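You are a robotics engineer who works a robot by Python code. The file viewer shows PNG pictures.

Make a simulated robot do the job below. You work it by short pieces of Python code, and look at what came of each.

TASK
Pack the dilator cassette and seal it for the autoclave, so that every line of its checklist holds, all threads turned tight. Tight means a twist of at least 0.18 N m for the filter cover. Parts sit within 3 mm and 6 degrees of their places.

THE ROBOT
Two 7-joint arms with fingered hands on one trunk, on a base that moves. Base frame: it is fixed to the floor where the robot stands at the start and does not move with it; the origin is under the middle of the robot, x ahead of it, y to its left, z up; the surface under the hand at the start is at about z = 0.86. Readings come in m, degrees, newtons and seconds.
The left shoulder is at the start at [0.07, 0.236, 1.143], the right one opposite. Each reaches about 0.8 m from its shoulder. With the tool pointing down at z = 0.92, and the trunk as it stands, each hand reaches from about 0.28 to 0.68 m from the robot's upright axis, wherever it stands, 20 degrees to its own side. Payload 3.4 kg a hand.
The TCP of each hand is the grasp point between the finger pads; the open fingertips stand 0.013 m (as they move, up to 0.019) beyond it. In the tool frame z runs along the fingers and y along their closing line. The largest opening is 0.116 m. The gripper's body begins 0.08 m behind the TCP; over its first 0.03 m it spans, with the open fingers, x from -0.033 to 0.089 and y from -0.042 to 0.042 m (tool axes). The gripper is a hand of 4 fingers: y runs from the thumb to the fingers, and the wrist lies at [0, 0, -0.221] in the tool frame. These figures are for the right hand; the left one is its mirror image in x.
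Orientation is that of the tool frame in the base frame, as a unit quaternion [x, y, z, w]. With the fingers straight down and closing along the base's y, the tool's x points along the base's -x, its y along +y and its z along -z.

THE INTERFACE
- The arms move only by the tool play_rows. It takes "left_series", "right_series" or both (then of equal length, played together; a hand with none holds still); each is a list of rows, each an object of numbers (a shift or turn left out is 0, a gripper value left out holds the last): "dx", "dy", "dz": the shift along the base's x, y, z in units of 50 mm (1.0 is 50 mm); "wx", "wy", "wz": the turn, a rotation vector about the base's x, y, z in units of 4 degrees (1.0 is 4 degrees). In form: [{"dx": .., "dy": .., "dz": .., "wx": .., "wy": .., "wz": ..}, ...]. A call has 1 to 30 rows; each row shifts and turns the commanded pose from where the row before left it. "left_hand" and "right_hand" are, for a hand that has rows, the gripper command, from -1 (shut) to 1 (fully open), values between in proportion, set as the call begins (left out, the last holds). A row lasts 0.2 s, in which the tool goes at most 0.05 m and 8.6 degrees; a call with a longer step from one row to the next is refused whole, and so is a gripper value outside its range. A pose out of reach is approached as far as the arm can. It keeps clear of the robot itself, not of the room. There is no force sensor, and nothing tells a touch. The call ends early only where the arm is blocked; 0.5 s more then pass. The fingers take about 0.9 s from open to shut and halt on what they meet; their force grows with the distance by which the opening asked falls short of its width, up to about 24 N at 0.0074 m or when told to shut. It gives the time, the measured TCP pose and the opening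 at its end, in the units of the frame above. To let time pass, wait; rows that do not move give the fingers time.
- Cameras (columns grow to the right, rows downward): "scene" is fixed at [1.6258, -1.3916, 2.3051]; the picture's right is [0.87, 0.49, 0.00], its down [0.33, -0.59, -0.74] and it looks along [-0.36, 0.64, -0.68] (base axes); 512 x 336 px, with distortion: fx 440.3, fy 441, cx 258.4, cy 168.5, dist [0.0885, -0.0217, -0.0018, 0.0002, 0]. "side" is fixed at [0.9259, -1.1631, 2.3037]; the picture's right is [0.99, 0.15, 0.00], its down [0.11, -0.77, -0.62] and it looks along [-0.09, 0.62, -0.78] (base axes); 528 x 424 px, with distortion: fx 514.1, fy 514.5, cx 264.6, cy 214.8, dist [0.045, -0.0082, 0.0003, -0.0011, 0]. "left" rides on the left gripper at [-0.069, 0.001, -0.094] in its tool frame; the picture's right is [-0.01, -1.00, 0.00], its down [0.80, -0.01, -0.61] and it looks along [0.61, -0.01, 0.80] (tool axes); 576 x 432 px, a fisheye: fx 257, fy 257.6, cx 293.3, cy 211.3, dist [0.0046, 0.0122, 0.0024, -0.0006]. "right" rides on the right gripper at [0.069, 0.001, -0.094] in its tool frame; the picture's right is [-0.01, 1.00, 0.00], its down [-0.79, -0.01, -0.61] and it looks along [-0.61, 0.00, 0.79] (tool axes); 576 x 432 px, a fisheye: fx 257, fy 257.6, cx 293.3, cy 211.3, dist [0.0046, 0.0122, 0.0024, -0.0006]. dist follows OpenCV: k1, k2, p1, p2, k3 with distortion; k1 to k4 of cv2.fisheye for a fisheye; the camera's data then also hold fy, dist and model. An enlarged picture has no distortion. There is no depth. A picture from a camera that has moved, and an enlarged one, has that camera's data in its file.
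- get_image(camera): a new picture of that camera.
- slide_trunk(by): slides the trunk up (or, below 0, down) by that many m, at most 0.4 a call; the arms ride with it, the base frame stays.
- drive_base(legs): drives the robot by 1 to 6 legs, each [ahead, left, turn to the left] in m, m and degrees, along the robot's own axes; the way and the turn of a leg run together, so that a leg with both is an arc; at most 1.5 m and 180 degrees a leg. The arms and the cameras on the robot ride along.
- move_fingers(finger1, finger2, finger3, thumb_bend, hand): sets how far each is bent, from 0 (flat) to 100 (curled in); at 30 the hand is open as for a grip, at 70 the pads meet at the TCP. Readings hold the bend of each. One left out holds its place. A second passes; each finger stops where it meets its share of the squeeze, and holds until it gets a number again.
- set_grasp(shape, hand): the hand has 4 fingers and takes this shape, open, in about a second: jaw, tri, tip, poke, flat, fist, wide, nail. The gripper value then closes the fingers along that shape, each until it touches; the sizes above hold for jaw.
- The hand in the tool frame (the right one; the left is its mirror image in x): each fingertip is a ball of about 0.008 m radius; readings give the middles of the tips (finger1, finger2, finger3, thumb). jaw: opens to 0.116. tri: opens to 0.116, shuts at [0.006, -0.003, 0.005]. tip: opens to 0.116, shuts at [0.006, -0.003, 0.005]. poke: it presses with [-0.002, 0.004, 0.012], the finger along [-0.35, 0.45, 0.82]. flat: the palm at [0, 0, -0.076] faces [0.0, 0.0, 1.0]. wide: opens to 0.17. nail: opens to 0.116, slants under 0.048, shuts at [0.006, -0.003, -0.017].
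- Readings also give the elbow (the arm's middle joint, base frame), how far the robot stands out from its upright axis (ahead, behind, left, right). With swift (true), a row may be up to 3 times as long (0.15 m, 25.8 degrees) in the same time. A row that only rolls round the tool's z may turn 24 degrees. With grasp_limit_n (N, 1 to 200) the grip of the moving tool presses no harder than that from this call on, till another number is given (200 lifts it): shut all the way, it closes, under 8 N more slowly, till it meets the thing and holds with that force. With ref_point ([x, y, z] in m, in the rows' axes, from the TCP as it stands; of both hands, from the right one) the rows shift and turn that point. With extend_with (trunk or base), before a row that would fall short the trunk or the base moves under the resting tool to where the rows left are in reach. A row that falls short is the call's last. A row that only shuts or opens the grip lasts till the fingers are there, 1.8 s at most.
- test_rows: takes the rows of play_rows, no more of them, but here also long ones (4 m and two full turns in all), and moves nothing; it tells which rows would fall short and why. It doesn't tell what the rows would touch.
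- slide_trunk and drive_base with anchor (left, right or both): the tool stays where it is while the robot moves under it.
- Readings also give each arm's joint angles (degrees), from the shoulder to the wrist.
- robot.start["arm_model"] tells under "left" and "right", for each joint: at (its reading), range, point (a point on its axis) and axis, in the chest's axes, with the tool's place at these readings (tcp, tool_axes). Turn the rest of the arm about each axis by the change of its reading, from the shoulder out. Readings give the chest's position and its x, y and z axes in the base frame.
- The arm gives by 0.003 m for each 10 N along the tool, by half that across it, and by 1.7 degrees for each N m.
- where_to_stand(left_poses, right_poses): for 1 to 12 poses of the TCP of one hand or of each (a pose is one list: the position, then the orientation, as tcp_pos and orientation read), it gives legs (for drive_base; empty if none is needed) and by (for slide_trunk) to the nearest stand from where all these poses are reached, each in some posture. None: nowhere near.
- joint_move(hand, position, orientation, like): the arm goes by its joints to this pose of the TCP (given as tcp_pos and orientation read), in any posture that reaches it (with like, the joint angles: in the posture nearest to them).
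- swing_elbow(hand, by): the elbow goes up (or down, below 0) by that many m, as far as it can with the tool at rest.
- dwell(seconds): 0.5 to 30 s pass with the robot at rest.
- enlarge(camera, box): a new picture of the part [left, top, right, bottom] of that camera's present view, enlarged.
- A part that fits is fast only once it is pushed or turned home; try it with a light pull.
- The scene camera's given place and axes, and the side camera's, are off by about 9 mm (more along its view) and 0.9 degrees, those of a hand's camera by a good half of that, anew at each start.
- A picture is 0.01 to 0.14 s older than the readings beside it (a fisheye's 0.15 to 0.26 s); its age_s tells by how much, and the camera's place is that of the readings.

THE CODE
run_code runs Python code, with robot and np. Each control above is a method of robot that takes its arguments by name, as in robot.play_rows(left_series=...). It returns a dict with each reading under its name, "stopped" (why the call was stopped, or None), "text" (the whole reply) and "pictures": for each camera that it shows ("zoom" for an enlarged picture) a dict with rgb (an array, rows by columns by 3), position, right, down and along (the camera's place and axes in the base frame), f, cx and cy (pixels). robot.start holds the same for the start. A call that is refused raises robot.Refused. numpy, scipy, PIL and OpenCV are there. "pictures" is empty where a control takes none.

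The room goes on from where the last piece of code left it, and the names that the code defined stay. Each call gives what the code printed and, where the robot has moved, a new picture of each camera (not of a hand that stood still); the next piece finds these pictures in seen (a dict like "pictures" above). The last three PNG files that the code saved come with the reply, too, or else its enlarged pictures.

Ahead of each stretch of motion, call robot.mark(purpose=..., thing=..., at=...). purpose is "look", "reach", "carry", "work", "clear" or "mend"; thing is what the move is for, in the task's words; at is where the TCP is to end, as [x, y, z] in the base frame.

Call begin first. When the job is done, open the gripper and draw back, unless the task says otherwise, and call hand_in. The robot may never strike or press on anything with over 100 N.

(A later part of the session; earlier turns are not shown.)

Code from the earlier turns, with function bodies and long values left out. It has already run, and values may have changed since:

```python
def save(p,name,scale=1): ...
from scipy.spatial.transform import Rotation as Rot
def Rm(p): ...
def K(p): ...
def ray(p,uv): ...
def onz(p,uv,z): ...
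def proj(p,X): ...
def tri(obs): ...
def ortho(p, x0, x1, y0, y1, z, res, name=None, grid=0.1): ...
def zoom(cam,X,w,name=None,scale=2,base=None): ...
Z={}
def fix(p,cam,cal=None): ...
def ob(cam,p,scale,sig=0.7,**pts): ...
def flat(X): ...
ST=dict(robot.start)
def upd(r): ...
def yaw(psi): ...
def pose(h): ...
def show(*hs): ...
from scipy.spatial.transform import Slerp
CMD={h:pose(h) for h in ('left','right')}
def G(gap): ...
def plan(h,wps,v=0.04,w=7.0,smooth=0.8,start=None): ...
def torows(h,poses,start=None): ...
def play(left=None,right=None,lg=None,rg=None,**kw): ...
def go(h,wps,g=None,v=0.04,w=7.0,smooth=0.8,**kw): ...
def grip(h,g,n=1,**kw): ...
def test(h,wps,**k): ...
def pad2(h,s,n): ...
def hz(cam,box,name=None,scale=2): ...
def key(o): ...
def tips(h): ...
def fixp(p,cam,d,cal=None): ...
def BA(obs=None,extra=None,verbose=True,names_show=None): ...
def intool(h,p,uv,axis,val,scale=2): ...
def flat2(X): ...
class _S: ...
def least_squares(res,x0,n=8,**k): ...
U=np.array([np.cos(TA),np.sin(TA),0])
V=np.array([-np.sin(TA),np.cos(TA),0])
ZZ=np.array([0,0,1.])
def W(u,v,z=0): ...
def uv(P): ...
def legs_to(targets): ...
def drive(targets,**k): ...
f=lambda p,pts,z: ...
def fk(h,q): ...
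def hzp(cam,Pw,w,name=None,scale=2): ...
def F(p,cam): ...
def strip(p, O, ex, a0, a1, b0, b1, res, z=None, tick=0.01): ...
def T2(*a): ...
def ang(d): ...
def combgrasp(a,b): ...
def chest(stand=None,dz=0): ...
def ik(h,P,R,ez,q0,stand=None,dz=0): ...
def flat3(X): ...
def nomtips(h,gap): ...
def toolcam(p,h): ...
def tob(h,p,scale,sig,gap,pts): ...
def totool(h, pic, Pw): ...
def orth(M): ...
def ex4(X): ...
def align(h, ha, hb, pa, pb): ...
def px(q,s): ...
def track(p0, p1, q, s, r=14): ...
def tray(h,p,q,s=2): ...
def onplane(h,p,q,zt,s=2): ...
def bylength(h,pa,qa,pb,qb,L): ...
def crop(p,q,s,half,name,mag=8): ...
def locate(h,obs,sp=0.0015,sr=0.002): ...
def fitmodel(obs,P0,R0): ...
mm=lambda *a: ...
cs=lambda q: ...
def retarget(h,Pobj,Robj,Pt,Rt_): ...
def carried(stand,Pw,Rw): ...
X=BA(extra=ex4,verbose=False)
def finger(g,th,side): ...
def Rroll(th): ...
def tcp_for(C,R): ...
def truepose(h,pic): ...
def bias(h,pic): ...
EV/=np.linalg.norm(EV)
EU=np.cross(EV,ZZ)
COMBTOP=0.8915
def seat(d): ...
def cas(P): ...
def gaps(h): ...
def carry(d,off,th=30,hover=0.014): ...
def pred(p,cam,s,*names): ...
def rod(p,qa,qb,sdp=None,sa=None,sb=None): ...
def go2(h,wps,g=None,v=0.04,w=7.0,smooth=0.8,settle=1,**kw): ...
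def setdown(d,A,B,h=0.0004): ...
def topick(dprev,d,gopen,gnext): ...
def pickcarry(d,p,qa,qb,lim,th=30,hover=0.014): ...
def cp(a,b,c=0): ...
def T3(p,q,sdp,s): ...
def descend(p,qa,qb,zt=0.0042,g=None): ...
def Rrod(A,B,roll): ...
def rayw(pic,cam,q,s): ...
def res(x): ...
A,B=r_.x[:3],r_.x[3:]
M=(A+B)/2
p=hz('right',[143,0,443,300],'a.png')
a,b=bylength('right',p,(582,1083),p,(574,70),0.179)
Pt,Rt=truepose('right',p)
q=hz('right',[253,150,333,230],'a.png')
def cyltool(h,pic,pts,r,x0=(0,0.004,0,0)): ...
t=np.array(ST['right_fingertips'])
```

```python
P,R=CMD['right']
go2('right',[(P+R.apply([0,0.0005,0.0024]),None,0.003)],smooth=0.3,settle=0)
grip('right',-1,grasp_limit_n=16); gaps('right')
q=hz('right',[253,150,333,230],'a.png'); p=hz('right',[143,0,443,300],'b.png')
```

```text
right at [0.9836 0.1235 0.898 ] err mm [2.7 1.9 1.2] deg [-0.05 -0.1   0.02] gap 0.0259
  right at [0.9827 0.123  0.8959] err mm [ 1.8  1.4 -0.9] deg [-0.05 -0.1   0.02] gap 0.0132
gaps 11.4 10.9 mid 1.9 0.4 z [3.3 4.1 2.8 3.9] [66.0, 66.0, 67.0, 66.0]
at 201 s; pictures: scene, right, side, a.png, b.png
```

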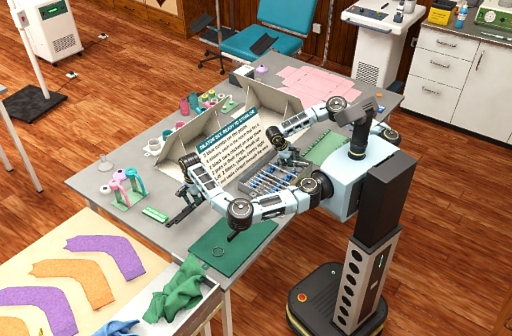

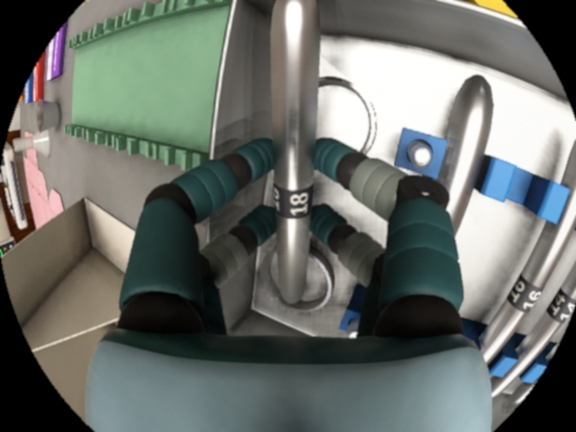

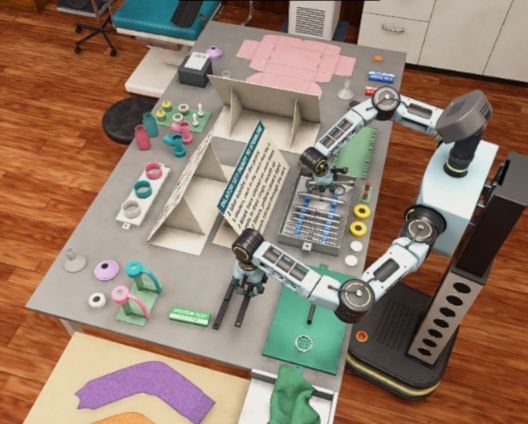

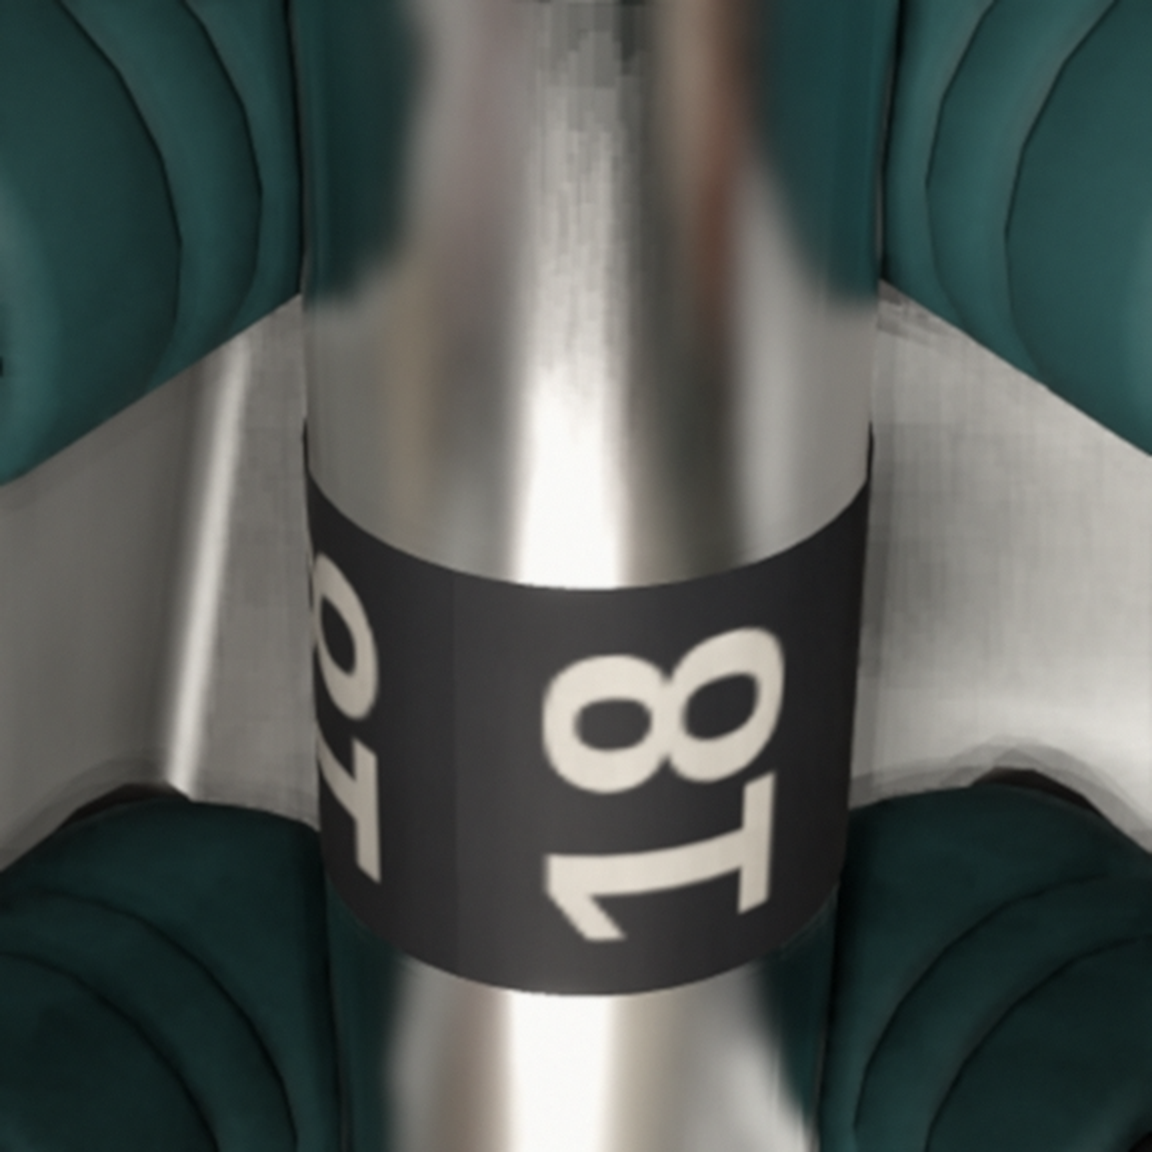

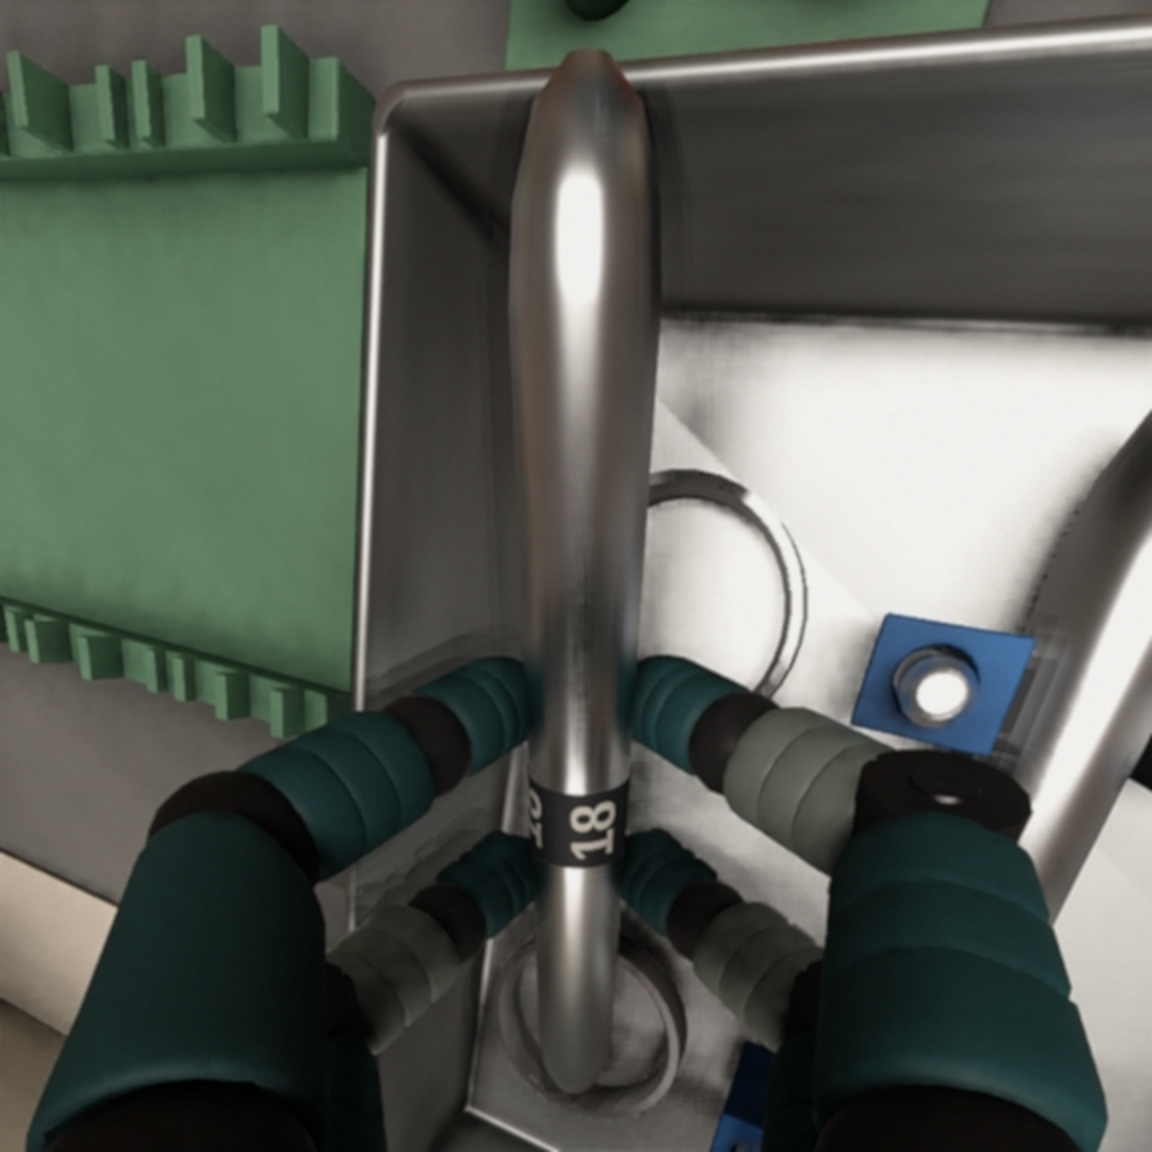

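```python
x,_=cyltool('right',q,[(304,440),(872,440),(324,860),(846,860)],0.0091); print(x)
off=np.array([-0.0003,x[0],x[1]])
P,R=CMD['right']; Rp=Rot.from_euler('z',ang(EU)+7.8,degrees=True)*Rroll(0)
Hov=seat(18); Hov[2]=COMBTOP+0.0145
T=Hov-Rp.apply(off)-V*0.0012-U*0.0012
robot.mark(purpose='mend',thing='dilator 18',at=[float(v_) for v_ in T])
Rh=Slerp([0,1],Rot.concatenate([R,Rp]))(0.55)
A1=P+ZZ*0.022-V*0.006; A2=P-V*0.035-U*0.012; A2[2]=0.943; A3=T+EV*0.012; A3[2]=0.937
wps=[(A1,None,0.015),(A2,Rh,0.03),(A3,Rp,0.03),(T+ZZ*0.012,None,0.02),(T,None,0.012)]
r=test('right',wps)
go2('right',wps); gaps('right')
p=hz('right',[143,0,443,300],'a.png'); sdp=hzp('side',seat(18),88,'b.png',2.2); q=hz('right',[253,150,333,230],'c.png')
```

```text
[0.0004 0.001  0.0175 0.0007]
every row is in reach
right fingertips at the last pose, as now bent (base frame): [[0.97, 0.006, 0.903], [0.932, 0.012, 0.903], [0.936, 0.039, 0.904], [0.974, 0.033, 0.903]]
  right at [0.9533 0.0213 0.9065] err mm [ 1.8 -1.2 -0.5] deg [0.24 0.1  0.31] gap 0.0131
gaps 9.7 8.3 mid 1.0 0.4 z [3.6 3.5 3.5 3.9] [66.0, 66.0, 67.0, 66.0]
at 203 s; pictures: scene, right, side, a.png, b.png, c.png
```

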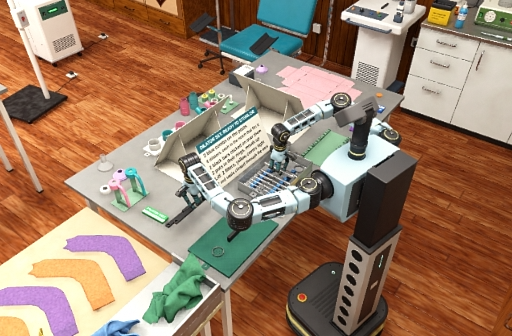

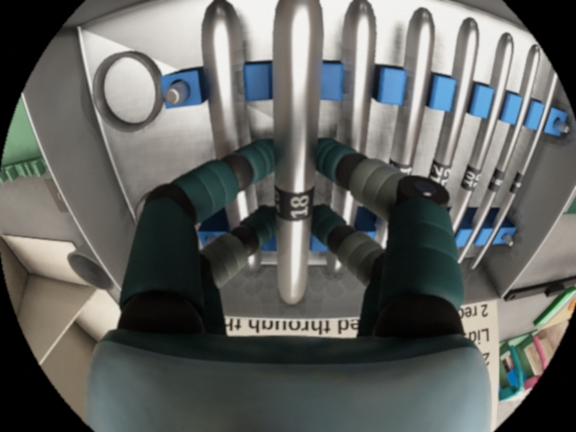

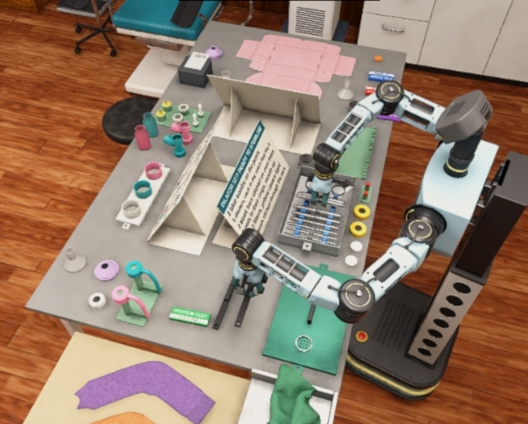

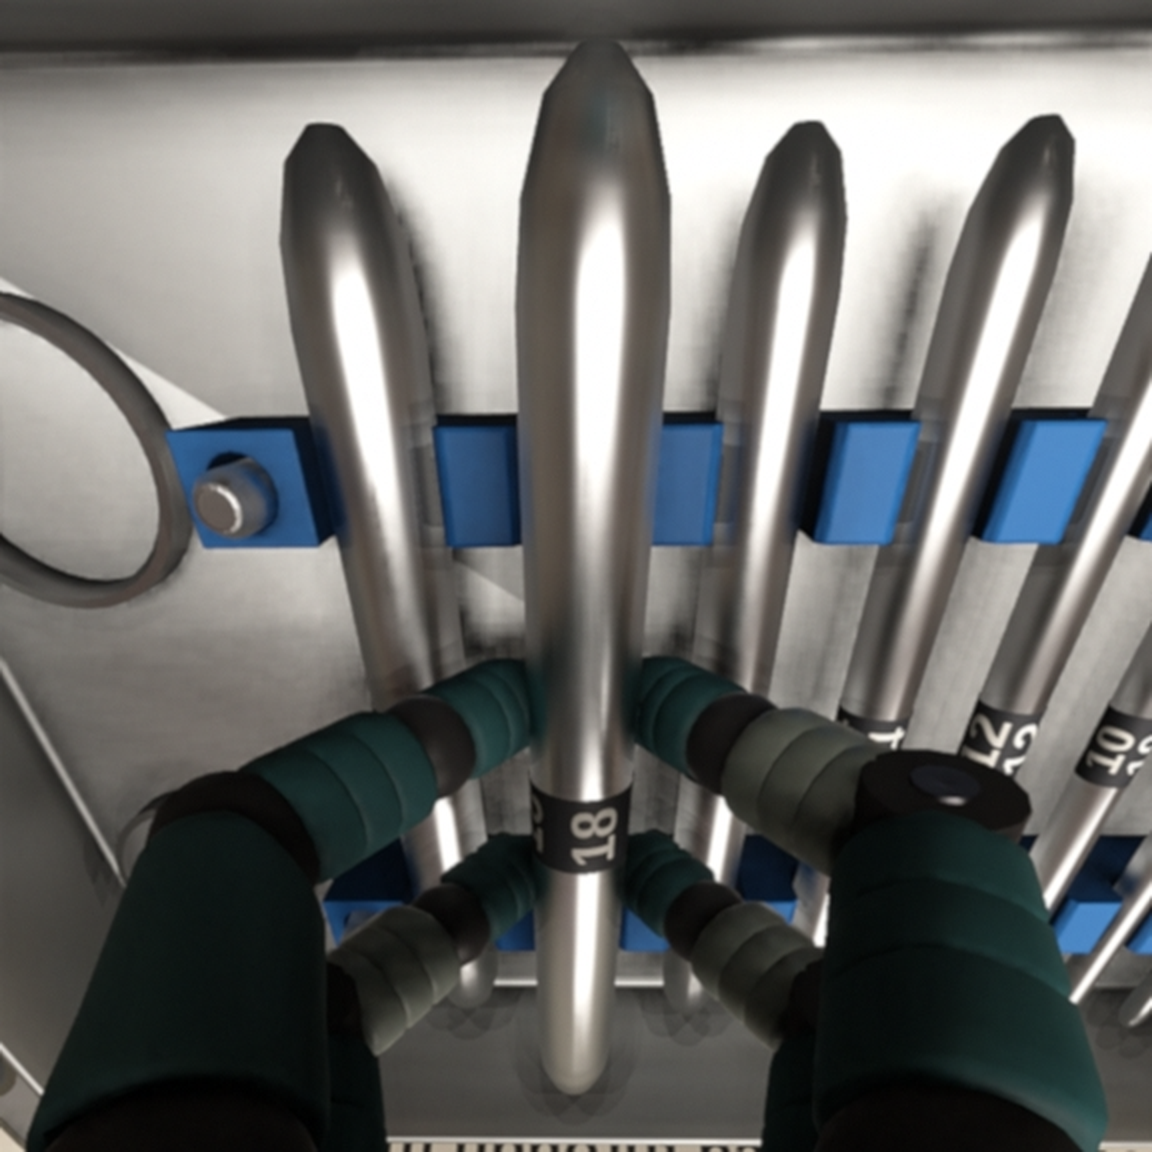

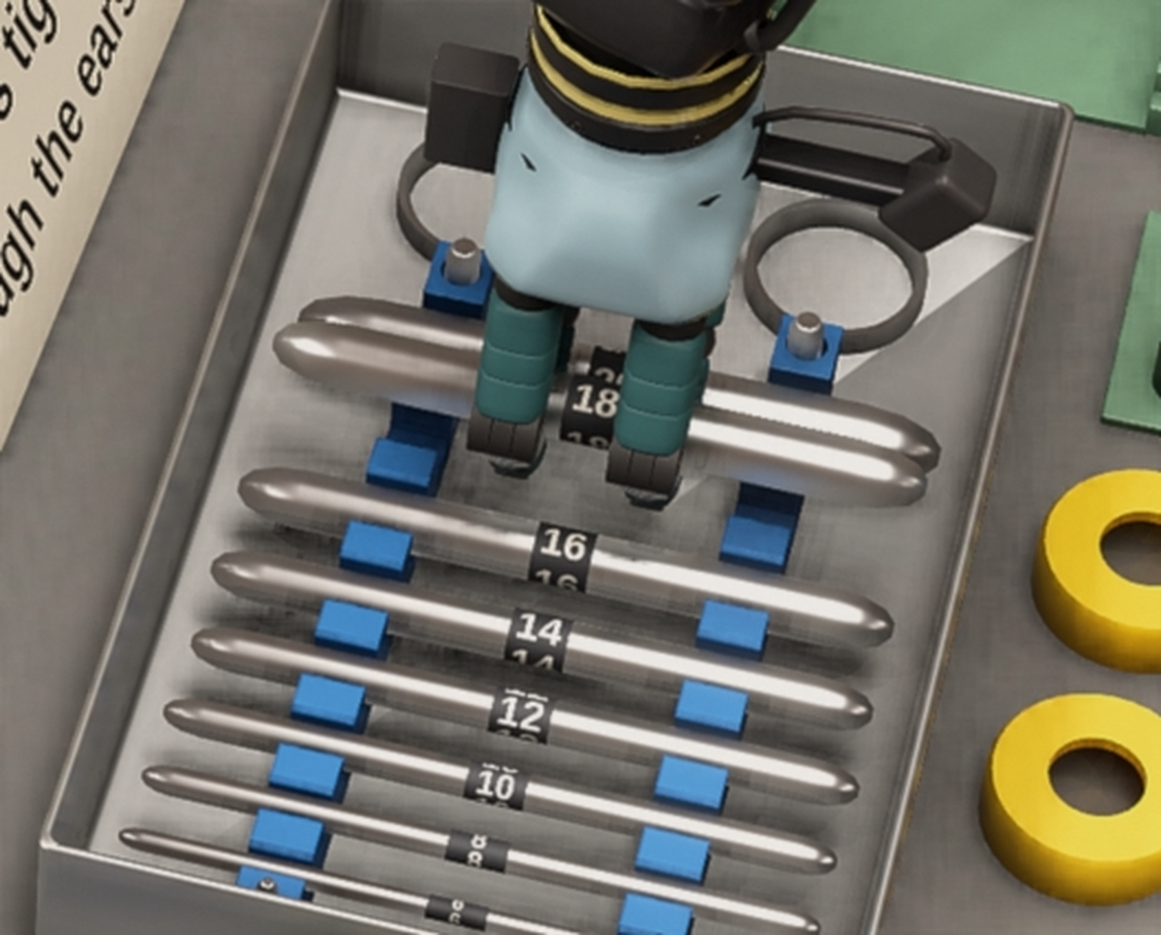

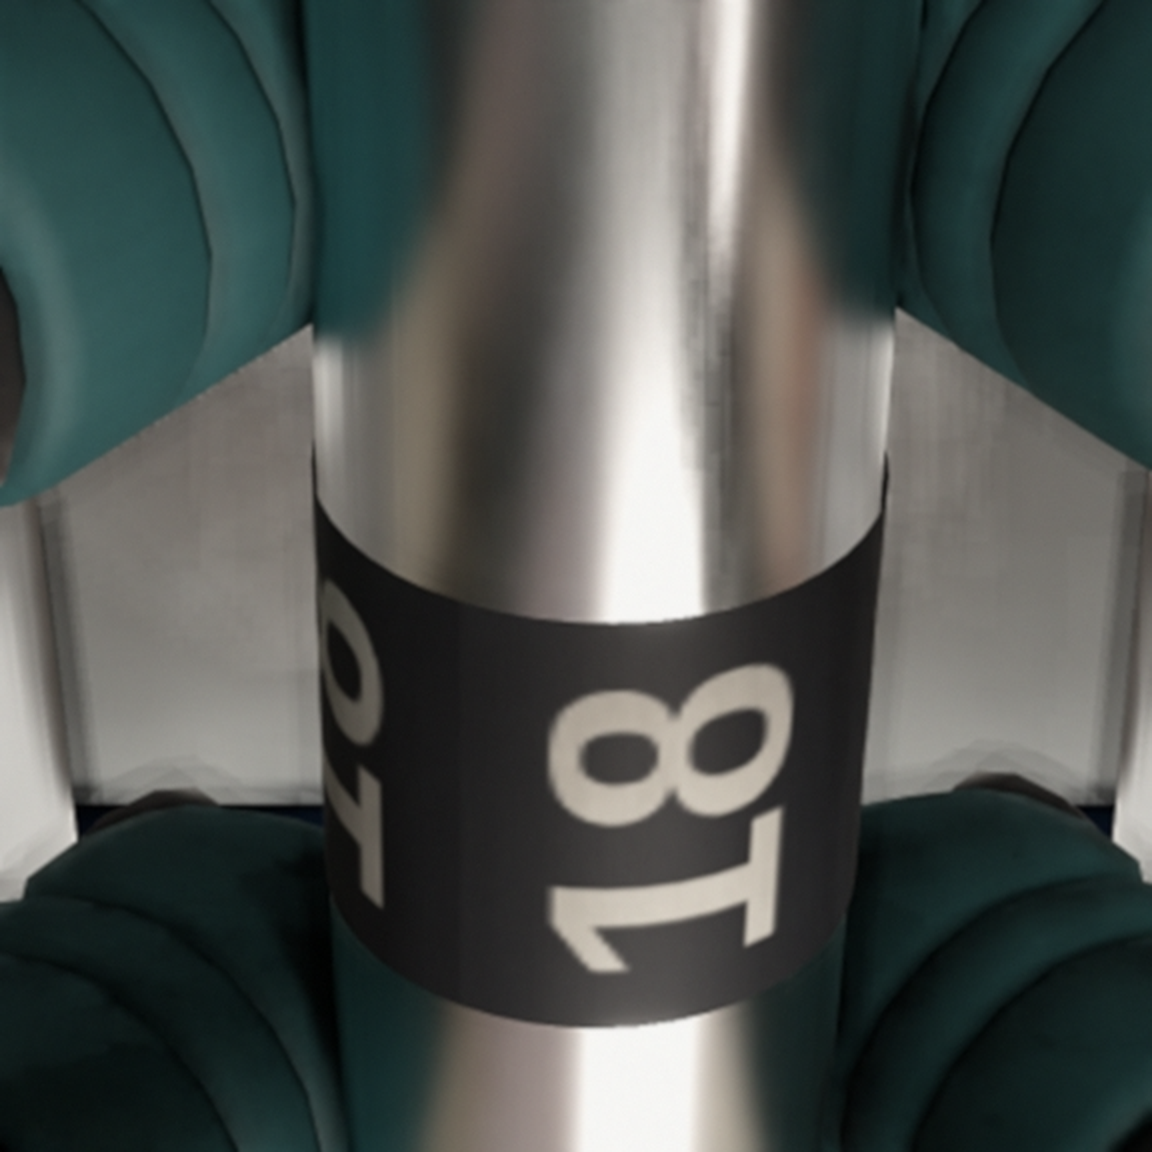

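```python
x,_=cyltool('right',q,[(312,470),(888,470),(328,890),(854,890)],0.0091); print(x)
locate('right',[(p,(217,505),2,X['p2b'])]); bias('right',p)
A,B=rod(p,(573,1093),(600,42),sdp,(275,346),(926,482))
a,b=onplane('right',p,(573,1093),x[1]),onplane('right',p,(600,42),x[1]); Pt,Rt=truepose('right',p); A2,B2=Pt+Rt.apply(a),Pt+Rt.apply(b); print('by width',cas(A2),cas(B2))
for nm,qa,qb,zz in [(20,(468,1005),(322,125),-8),(16,(688,1008),(808,122),-6)]:
    print(nm,[cas(onz(F(p,'right'),px(k,2),COMBTOP+zz/1000)).round(1) for k in (qa,qb)])
print('teeth',[cas(onz(F(p,'right'),px(k,2),COMBTOP)).round(1) for k in [(441,490),(716,490),(497,935),(668,935)]])
```

```text
[ 0.0007 -0.0007  0.0277 -0.0087]
located [0.02 0.02 0.01] [-2.4  1.4  0.9] res px [-0.1  0.1]
true-cmd (u,v,z) mm [0.2 2.  3.1] rot [0.25 0.21 0.11]
hand only [-89.6  61.2  21. ] [89.4 55.9 20.3] tool [ 0.6  0.7 -2.1]
with side [-89.7  60.6  20.2] [89.2 56.  21.3] [ 1.2 -1.2 -0.2 -0.4 -1.2 -7.3 -1.2  0.7 -0.4 -0.5]
by width [-91.8554  61.2531  19.5795] [89.6941 55.8818 18.8948]
20 [array([-89.7,  93. ,  -8. ]), array([89.5, 92. , -8. ])]
16 [array([-88.5,  27.8,  -6. ]), array([88.6, 28.7, -6. ])]
teeth [array([48. , 80.6,  0. ]), array([47.6, 36.6,  0. ]), array([-52.3,  80.3,   0. ]), array([-52.4,  36.9,   0. ])]
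at 203 s; pictures: none, as the robot has not moved
```

```python
A3=A2-EV*0.0008+EU*0.0008; B3=B2-EV*0.0008+EU*0.0008
robot.mark(purpose='mend',thing='dilator 18',at=[float(v_) for v_ in seat(18)+ZZ*0.016])
T=setdown(18,A3,B3,0.0158); gaps('right')
p=hz('right',[143,0,443,300],'a.png'); sdp=hzp('side',seat(18),88,'b.png',2.2)
```

```text
correction [  0.3  -0.1 -13.1] 1.69
  right at [0.9521 0.0227 0.8933] err mm [ 0.3  0.4 -0.5] deg [ 0.34 -0.02  0.22] gap 0.0131
gaps 8.8 8.3 mid 1.5 0.4 z [3.6 3.5 3.5 2.8] [66.0, 67.0, 67.0, 66.0]
at 204 s; pictures: scene, right, side, a.png, b.png
```

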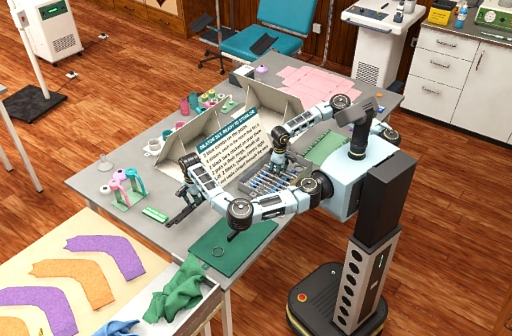

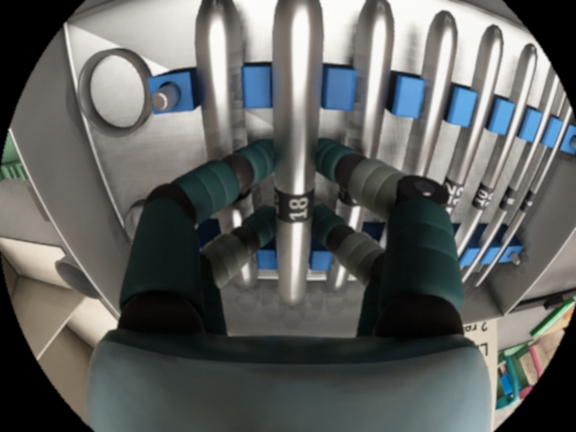

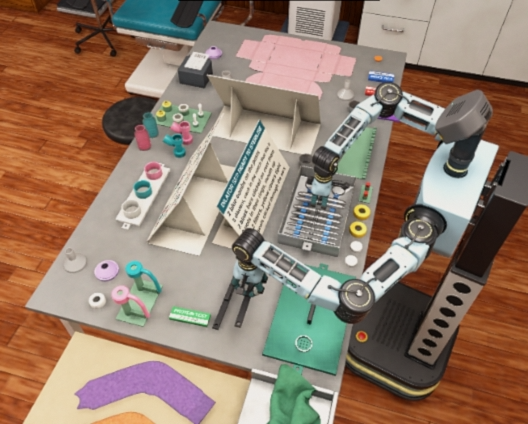

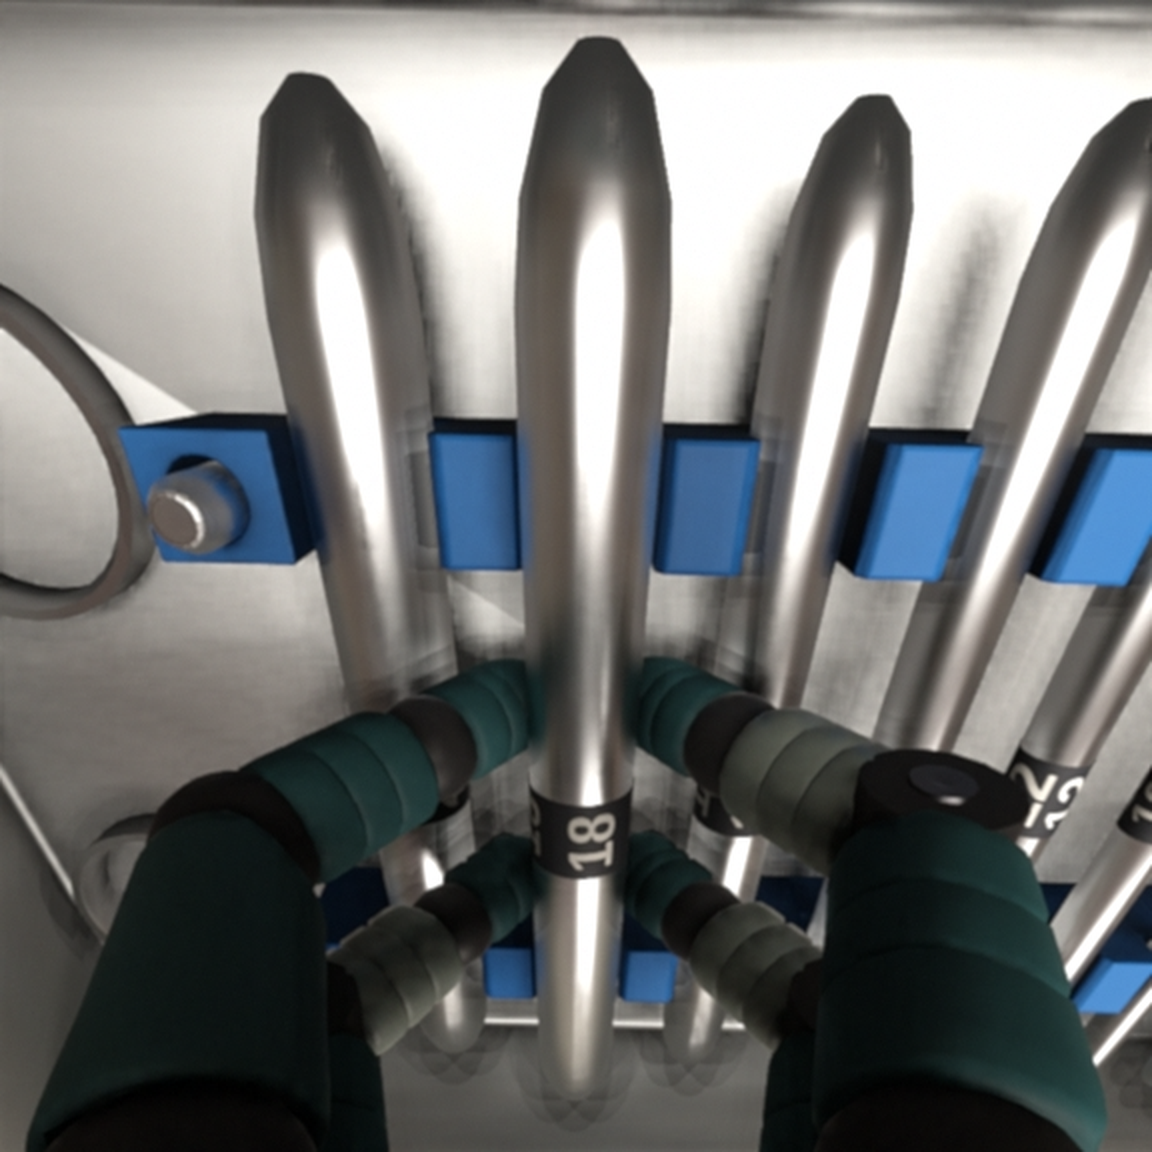

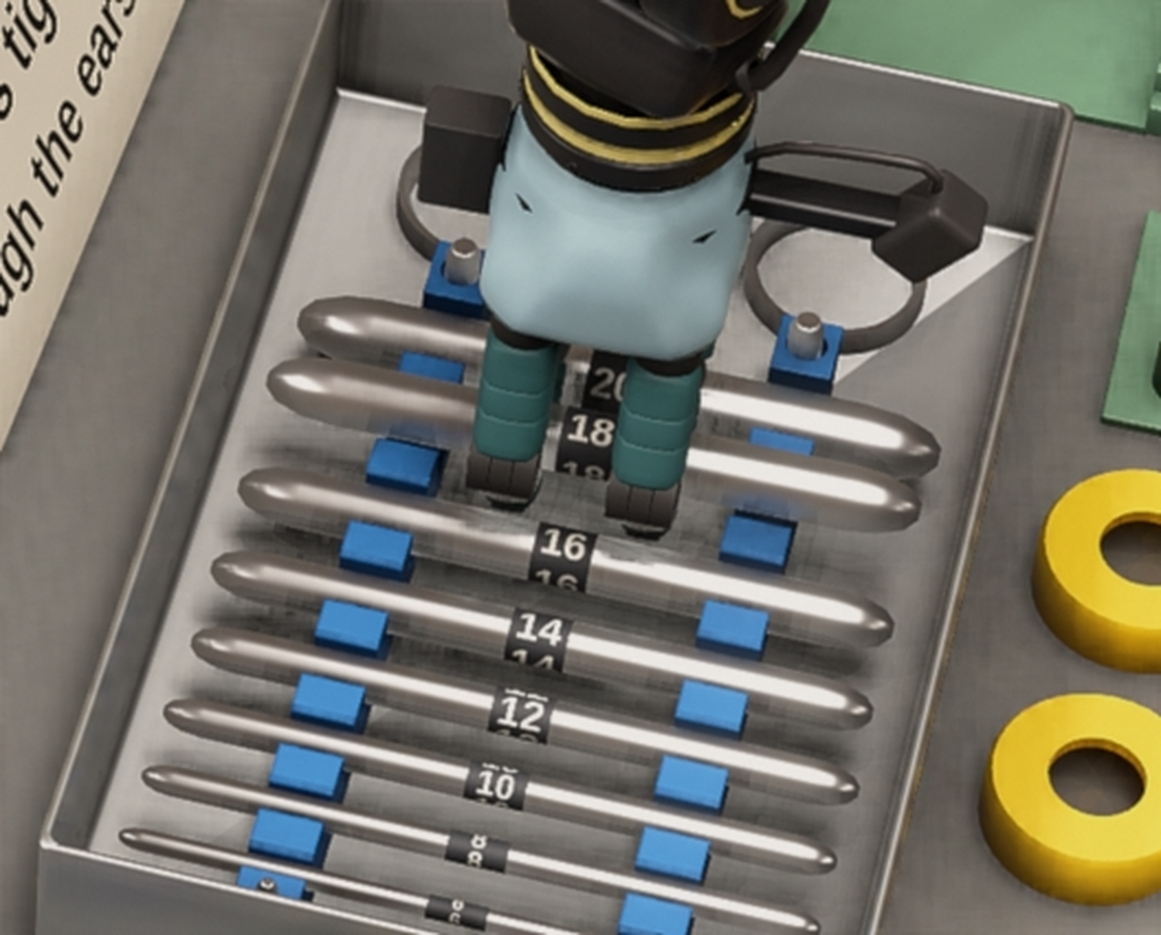

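```python
robot.mark(purpose='clear',thing='dilator 18',at=[float(v_) for v_ in CMD['right'][0]])
grip('right',G(0.020),grasp_limit_n=8); gaps('right')
p=hz('right',[143,0,443,300],'a.png'); sdp=hzp('side',seat(18),88,'b.png',2.2)
```

```text
right at [0.9521 0.0219 0.8942] err mm [ 0.3 -0.4  0.4] deg [ 0.23 -0.01  0.22] gap 0.0187
gaps 17.4 15.6 mid 0.6 -0.2 z [3.6 4.3 4.1 3.2] [64.0, 65.0, 65.0, 64.0]
at 205 s; pictures: scene, right, side, a.png, b.png
```

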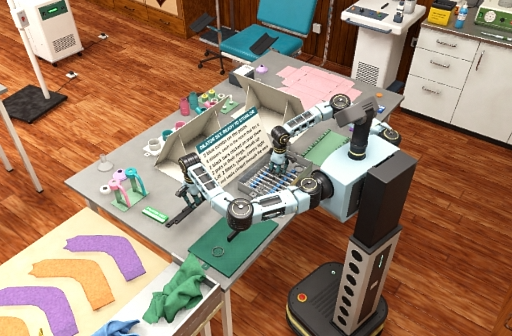

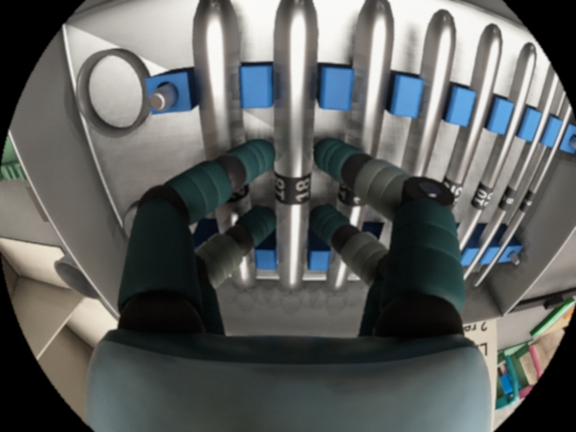

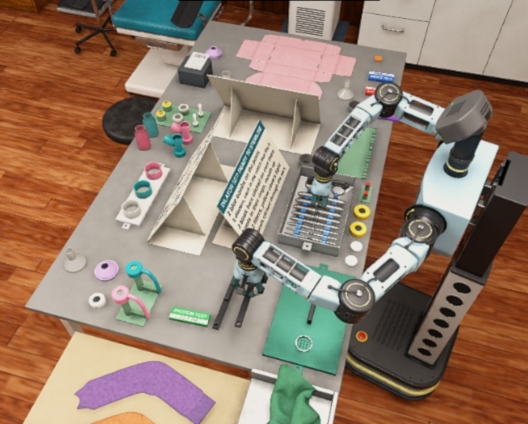

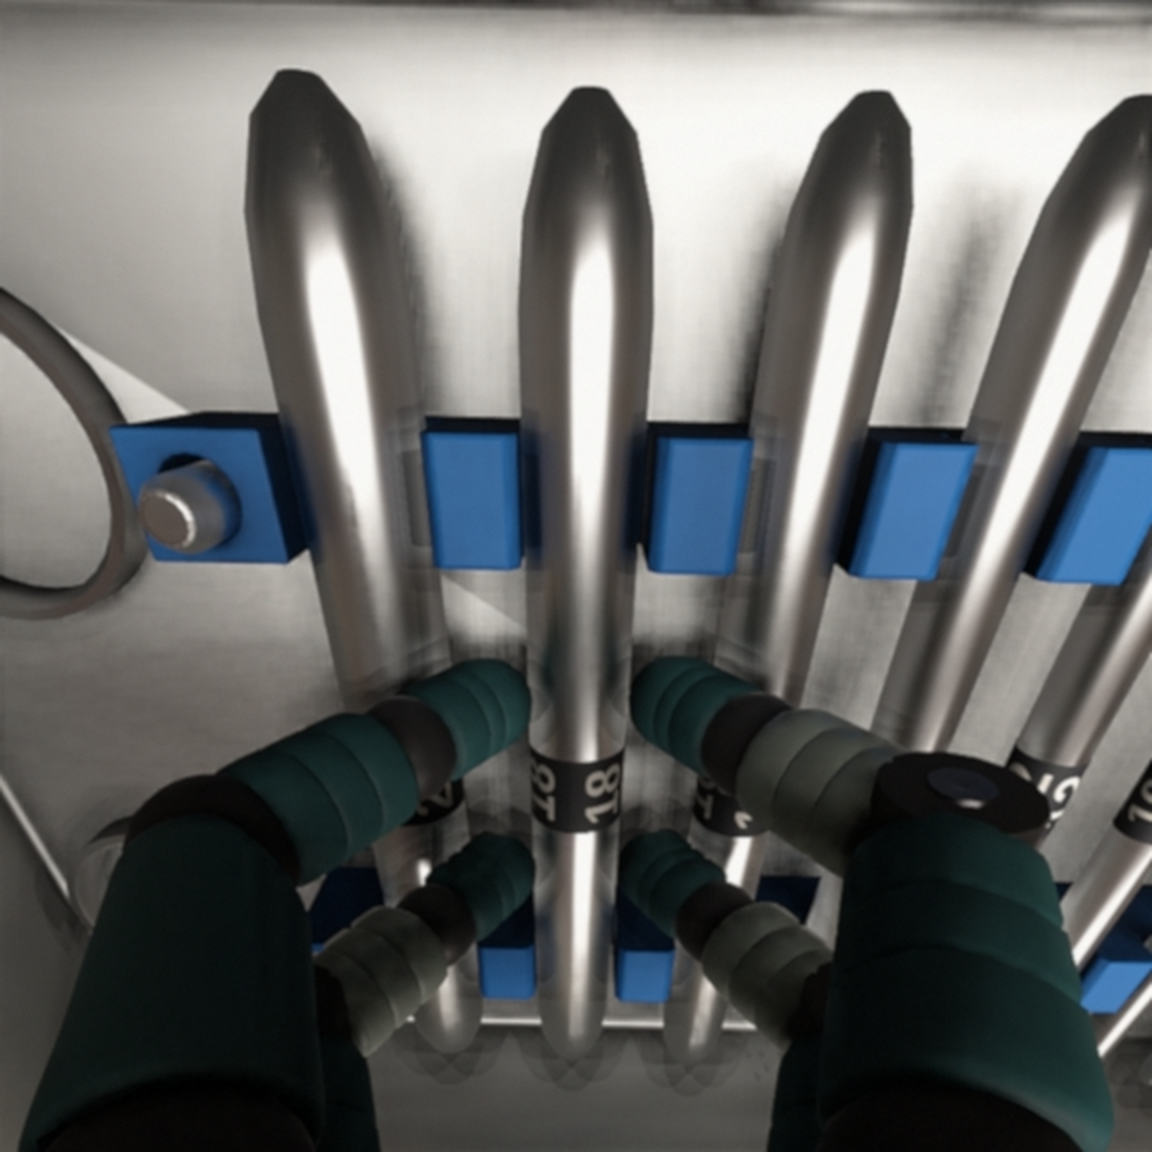

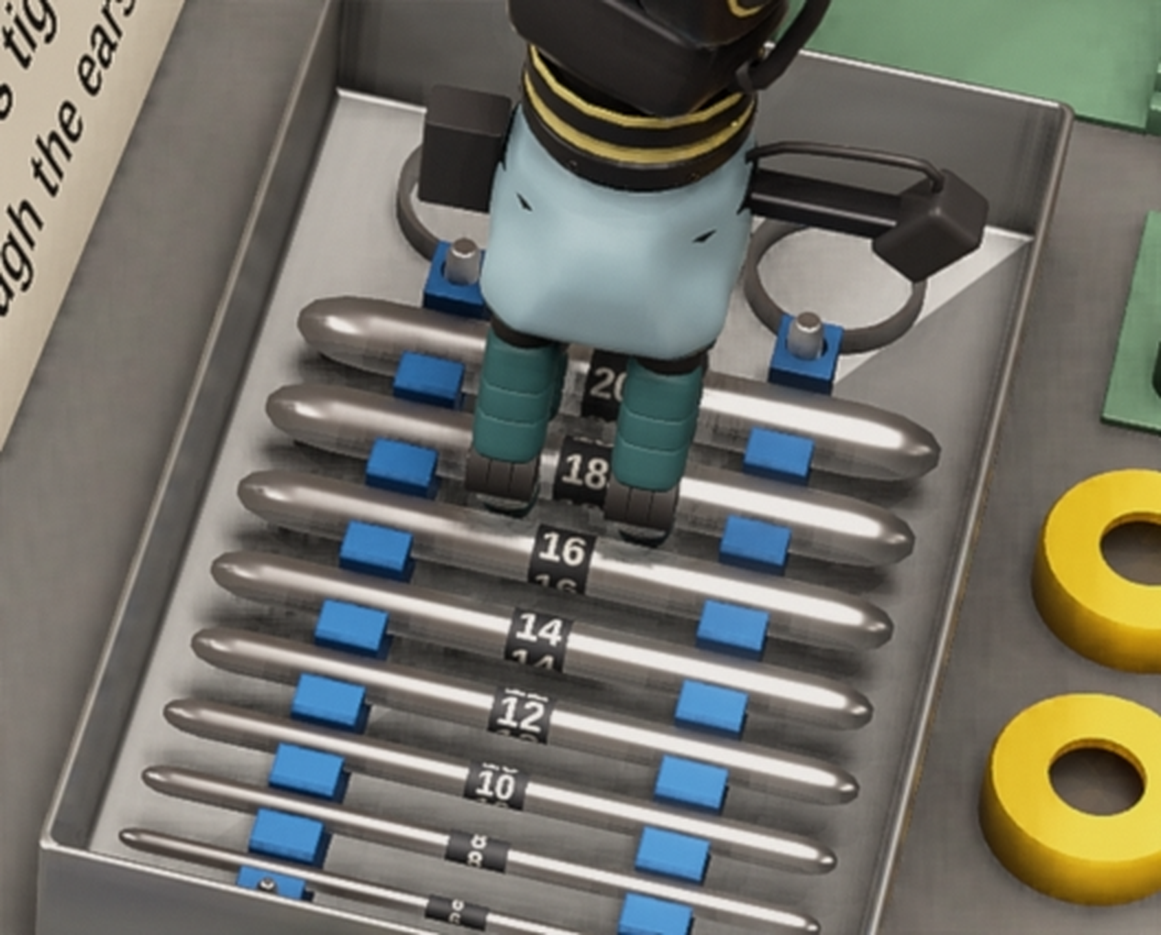

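```python
Z['pB_sd']=hzp('side',W(0.97,0.78,0.89),60,'a.png',2.2); Z['pB_sc']=hzp('scene',W(0.97,0.78,0.89),60,'b.png',2.2); Z['pA_sd']=hzp('side',W(0.843,0.368,0.89),60,'c.png',2.2)
```

```text
at 205 s; pictures: a.png, b.png, c.png
```

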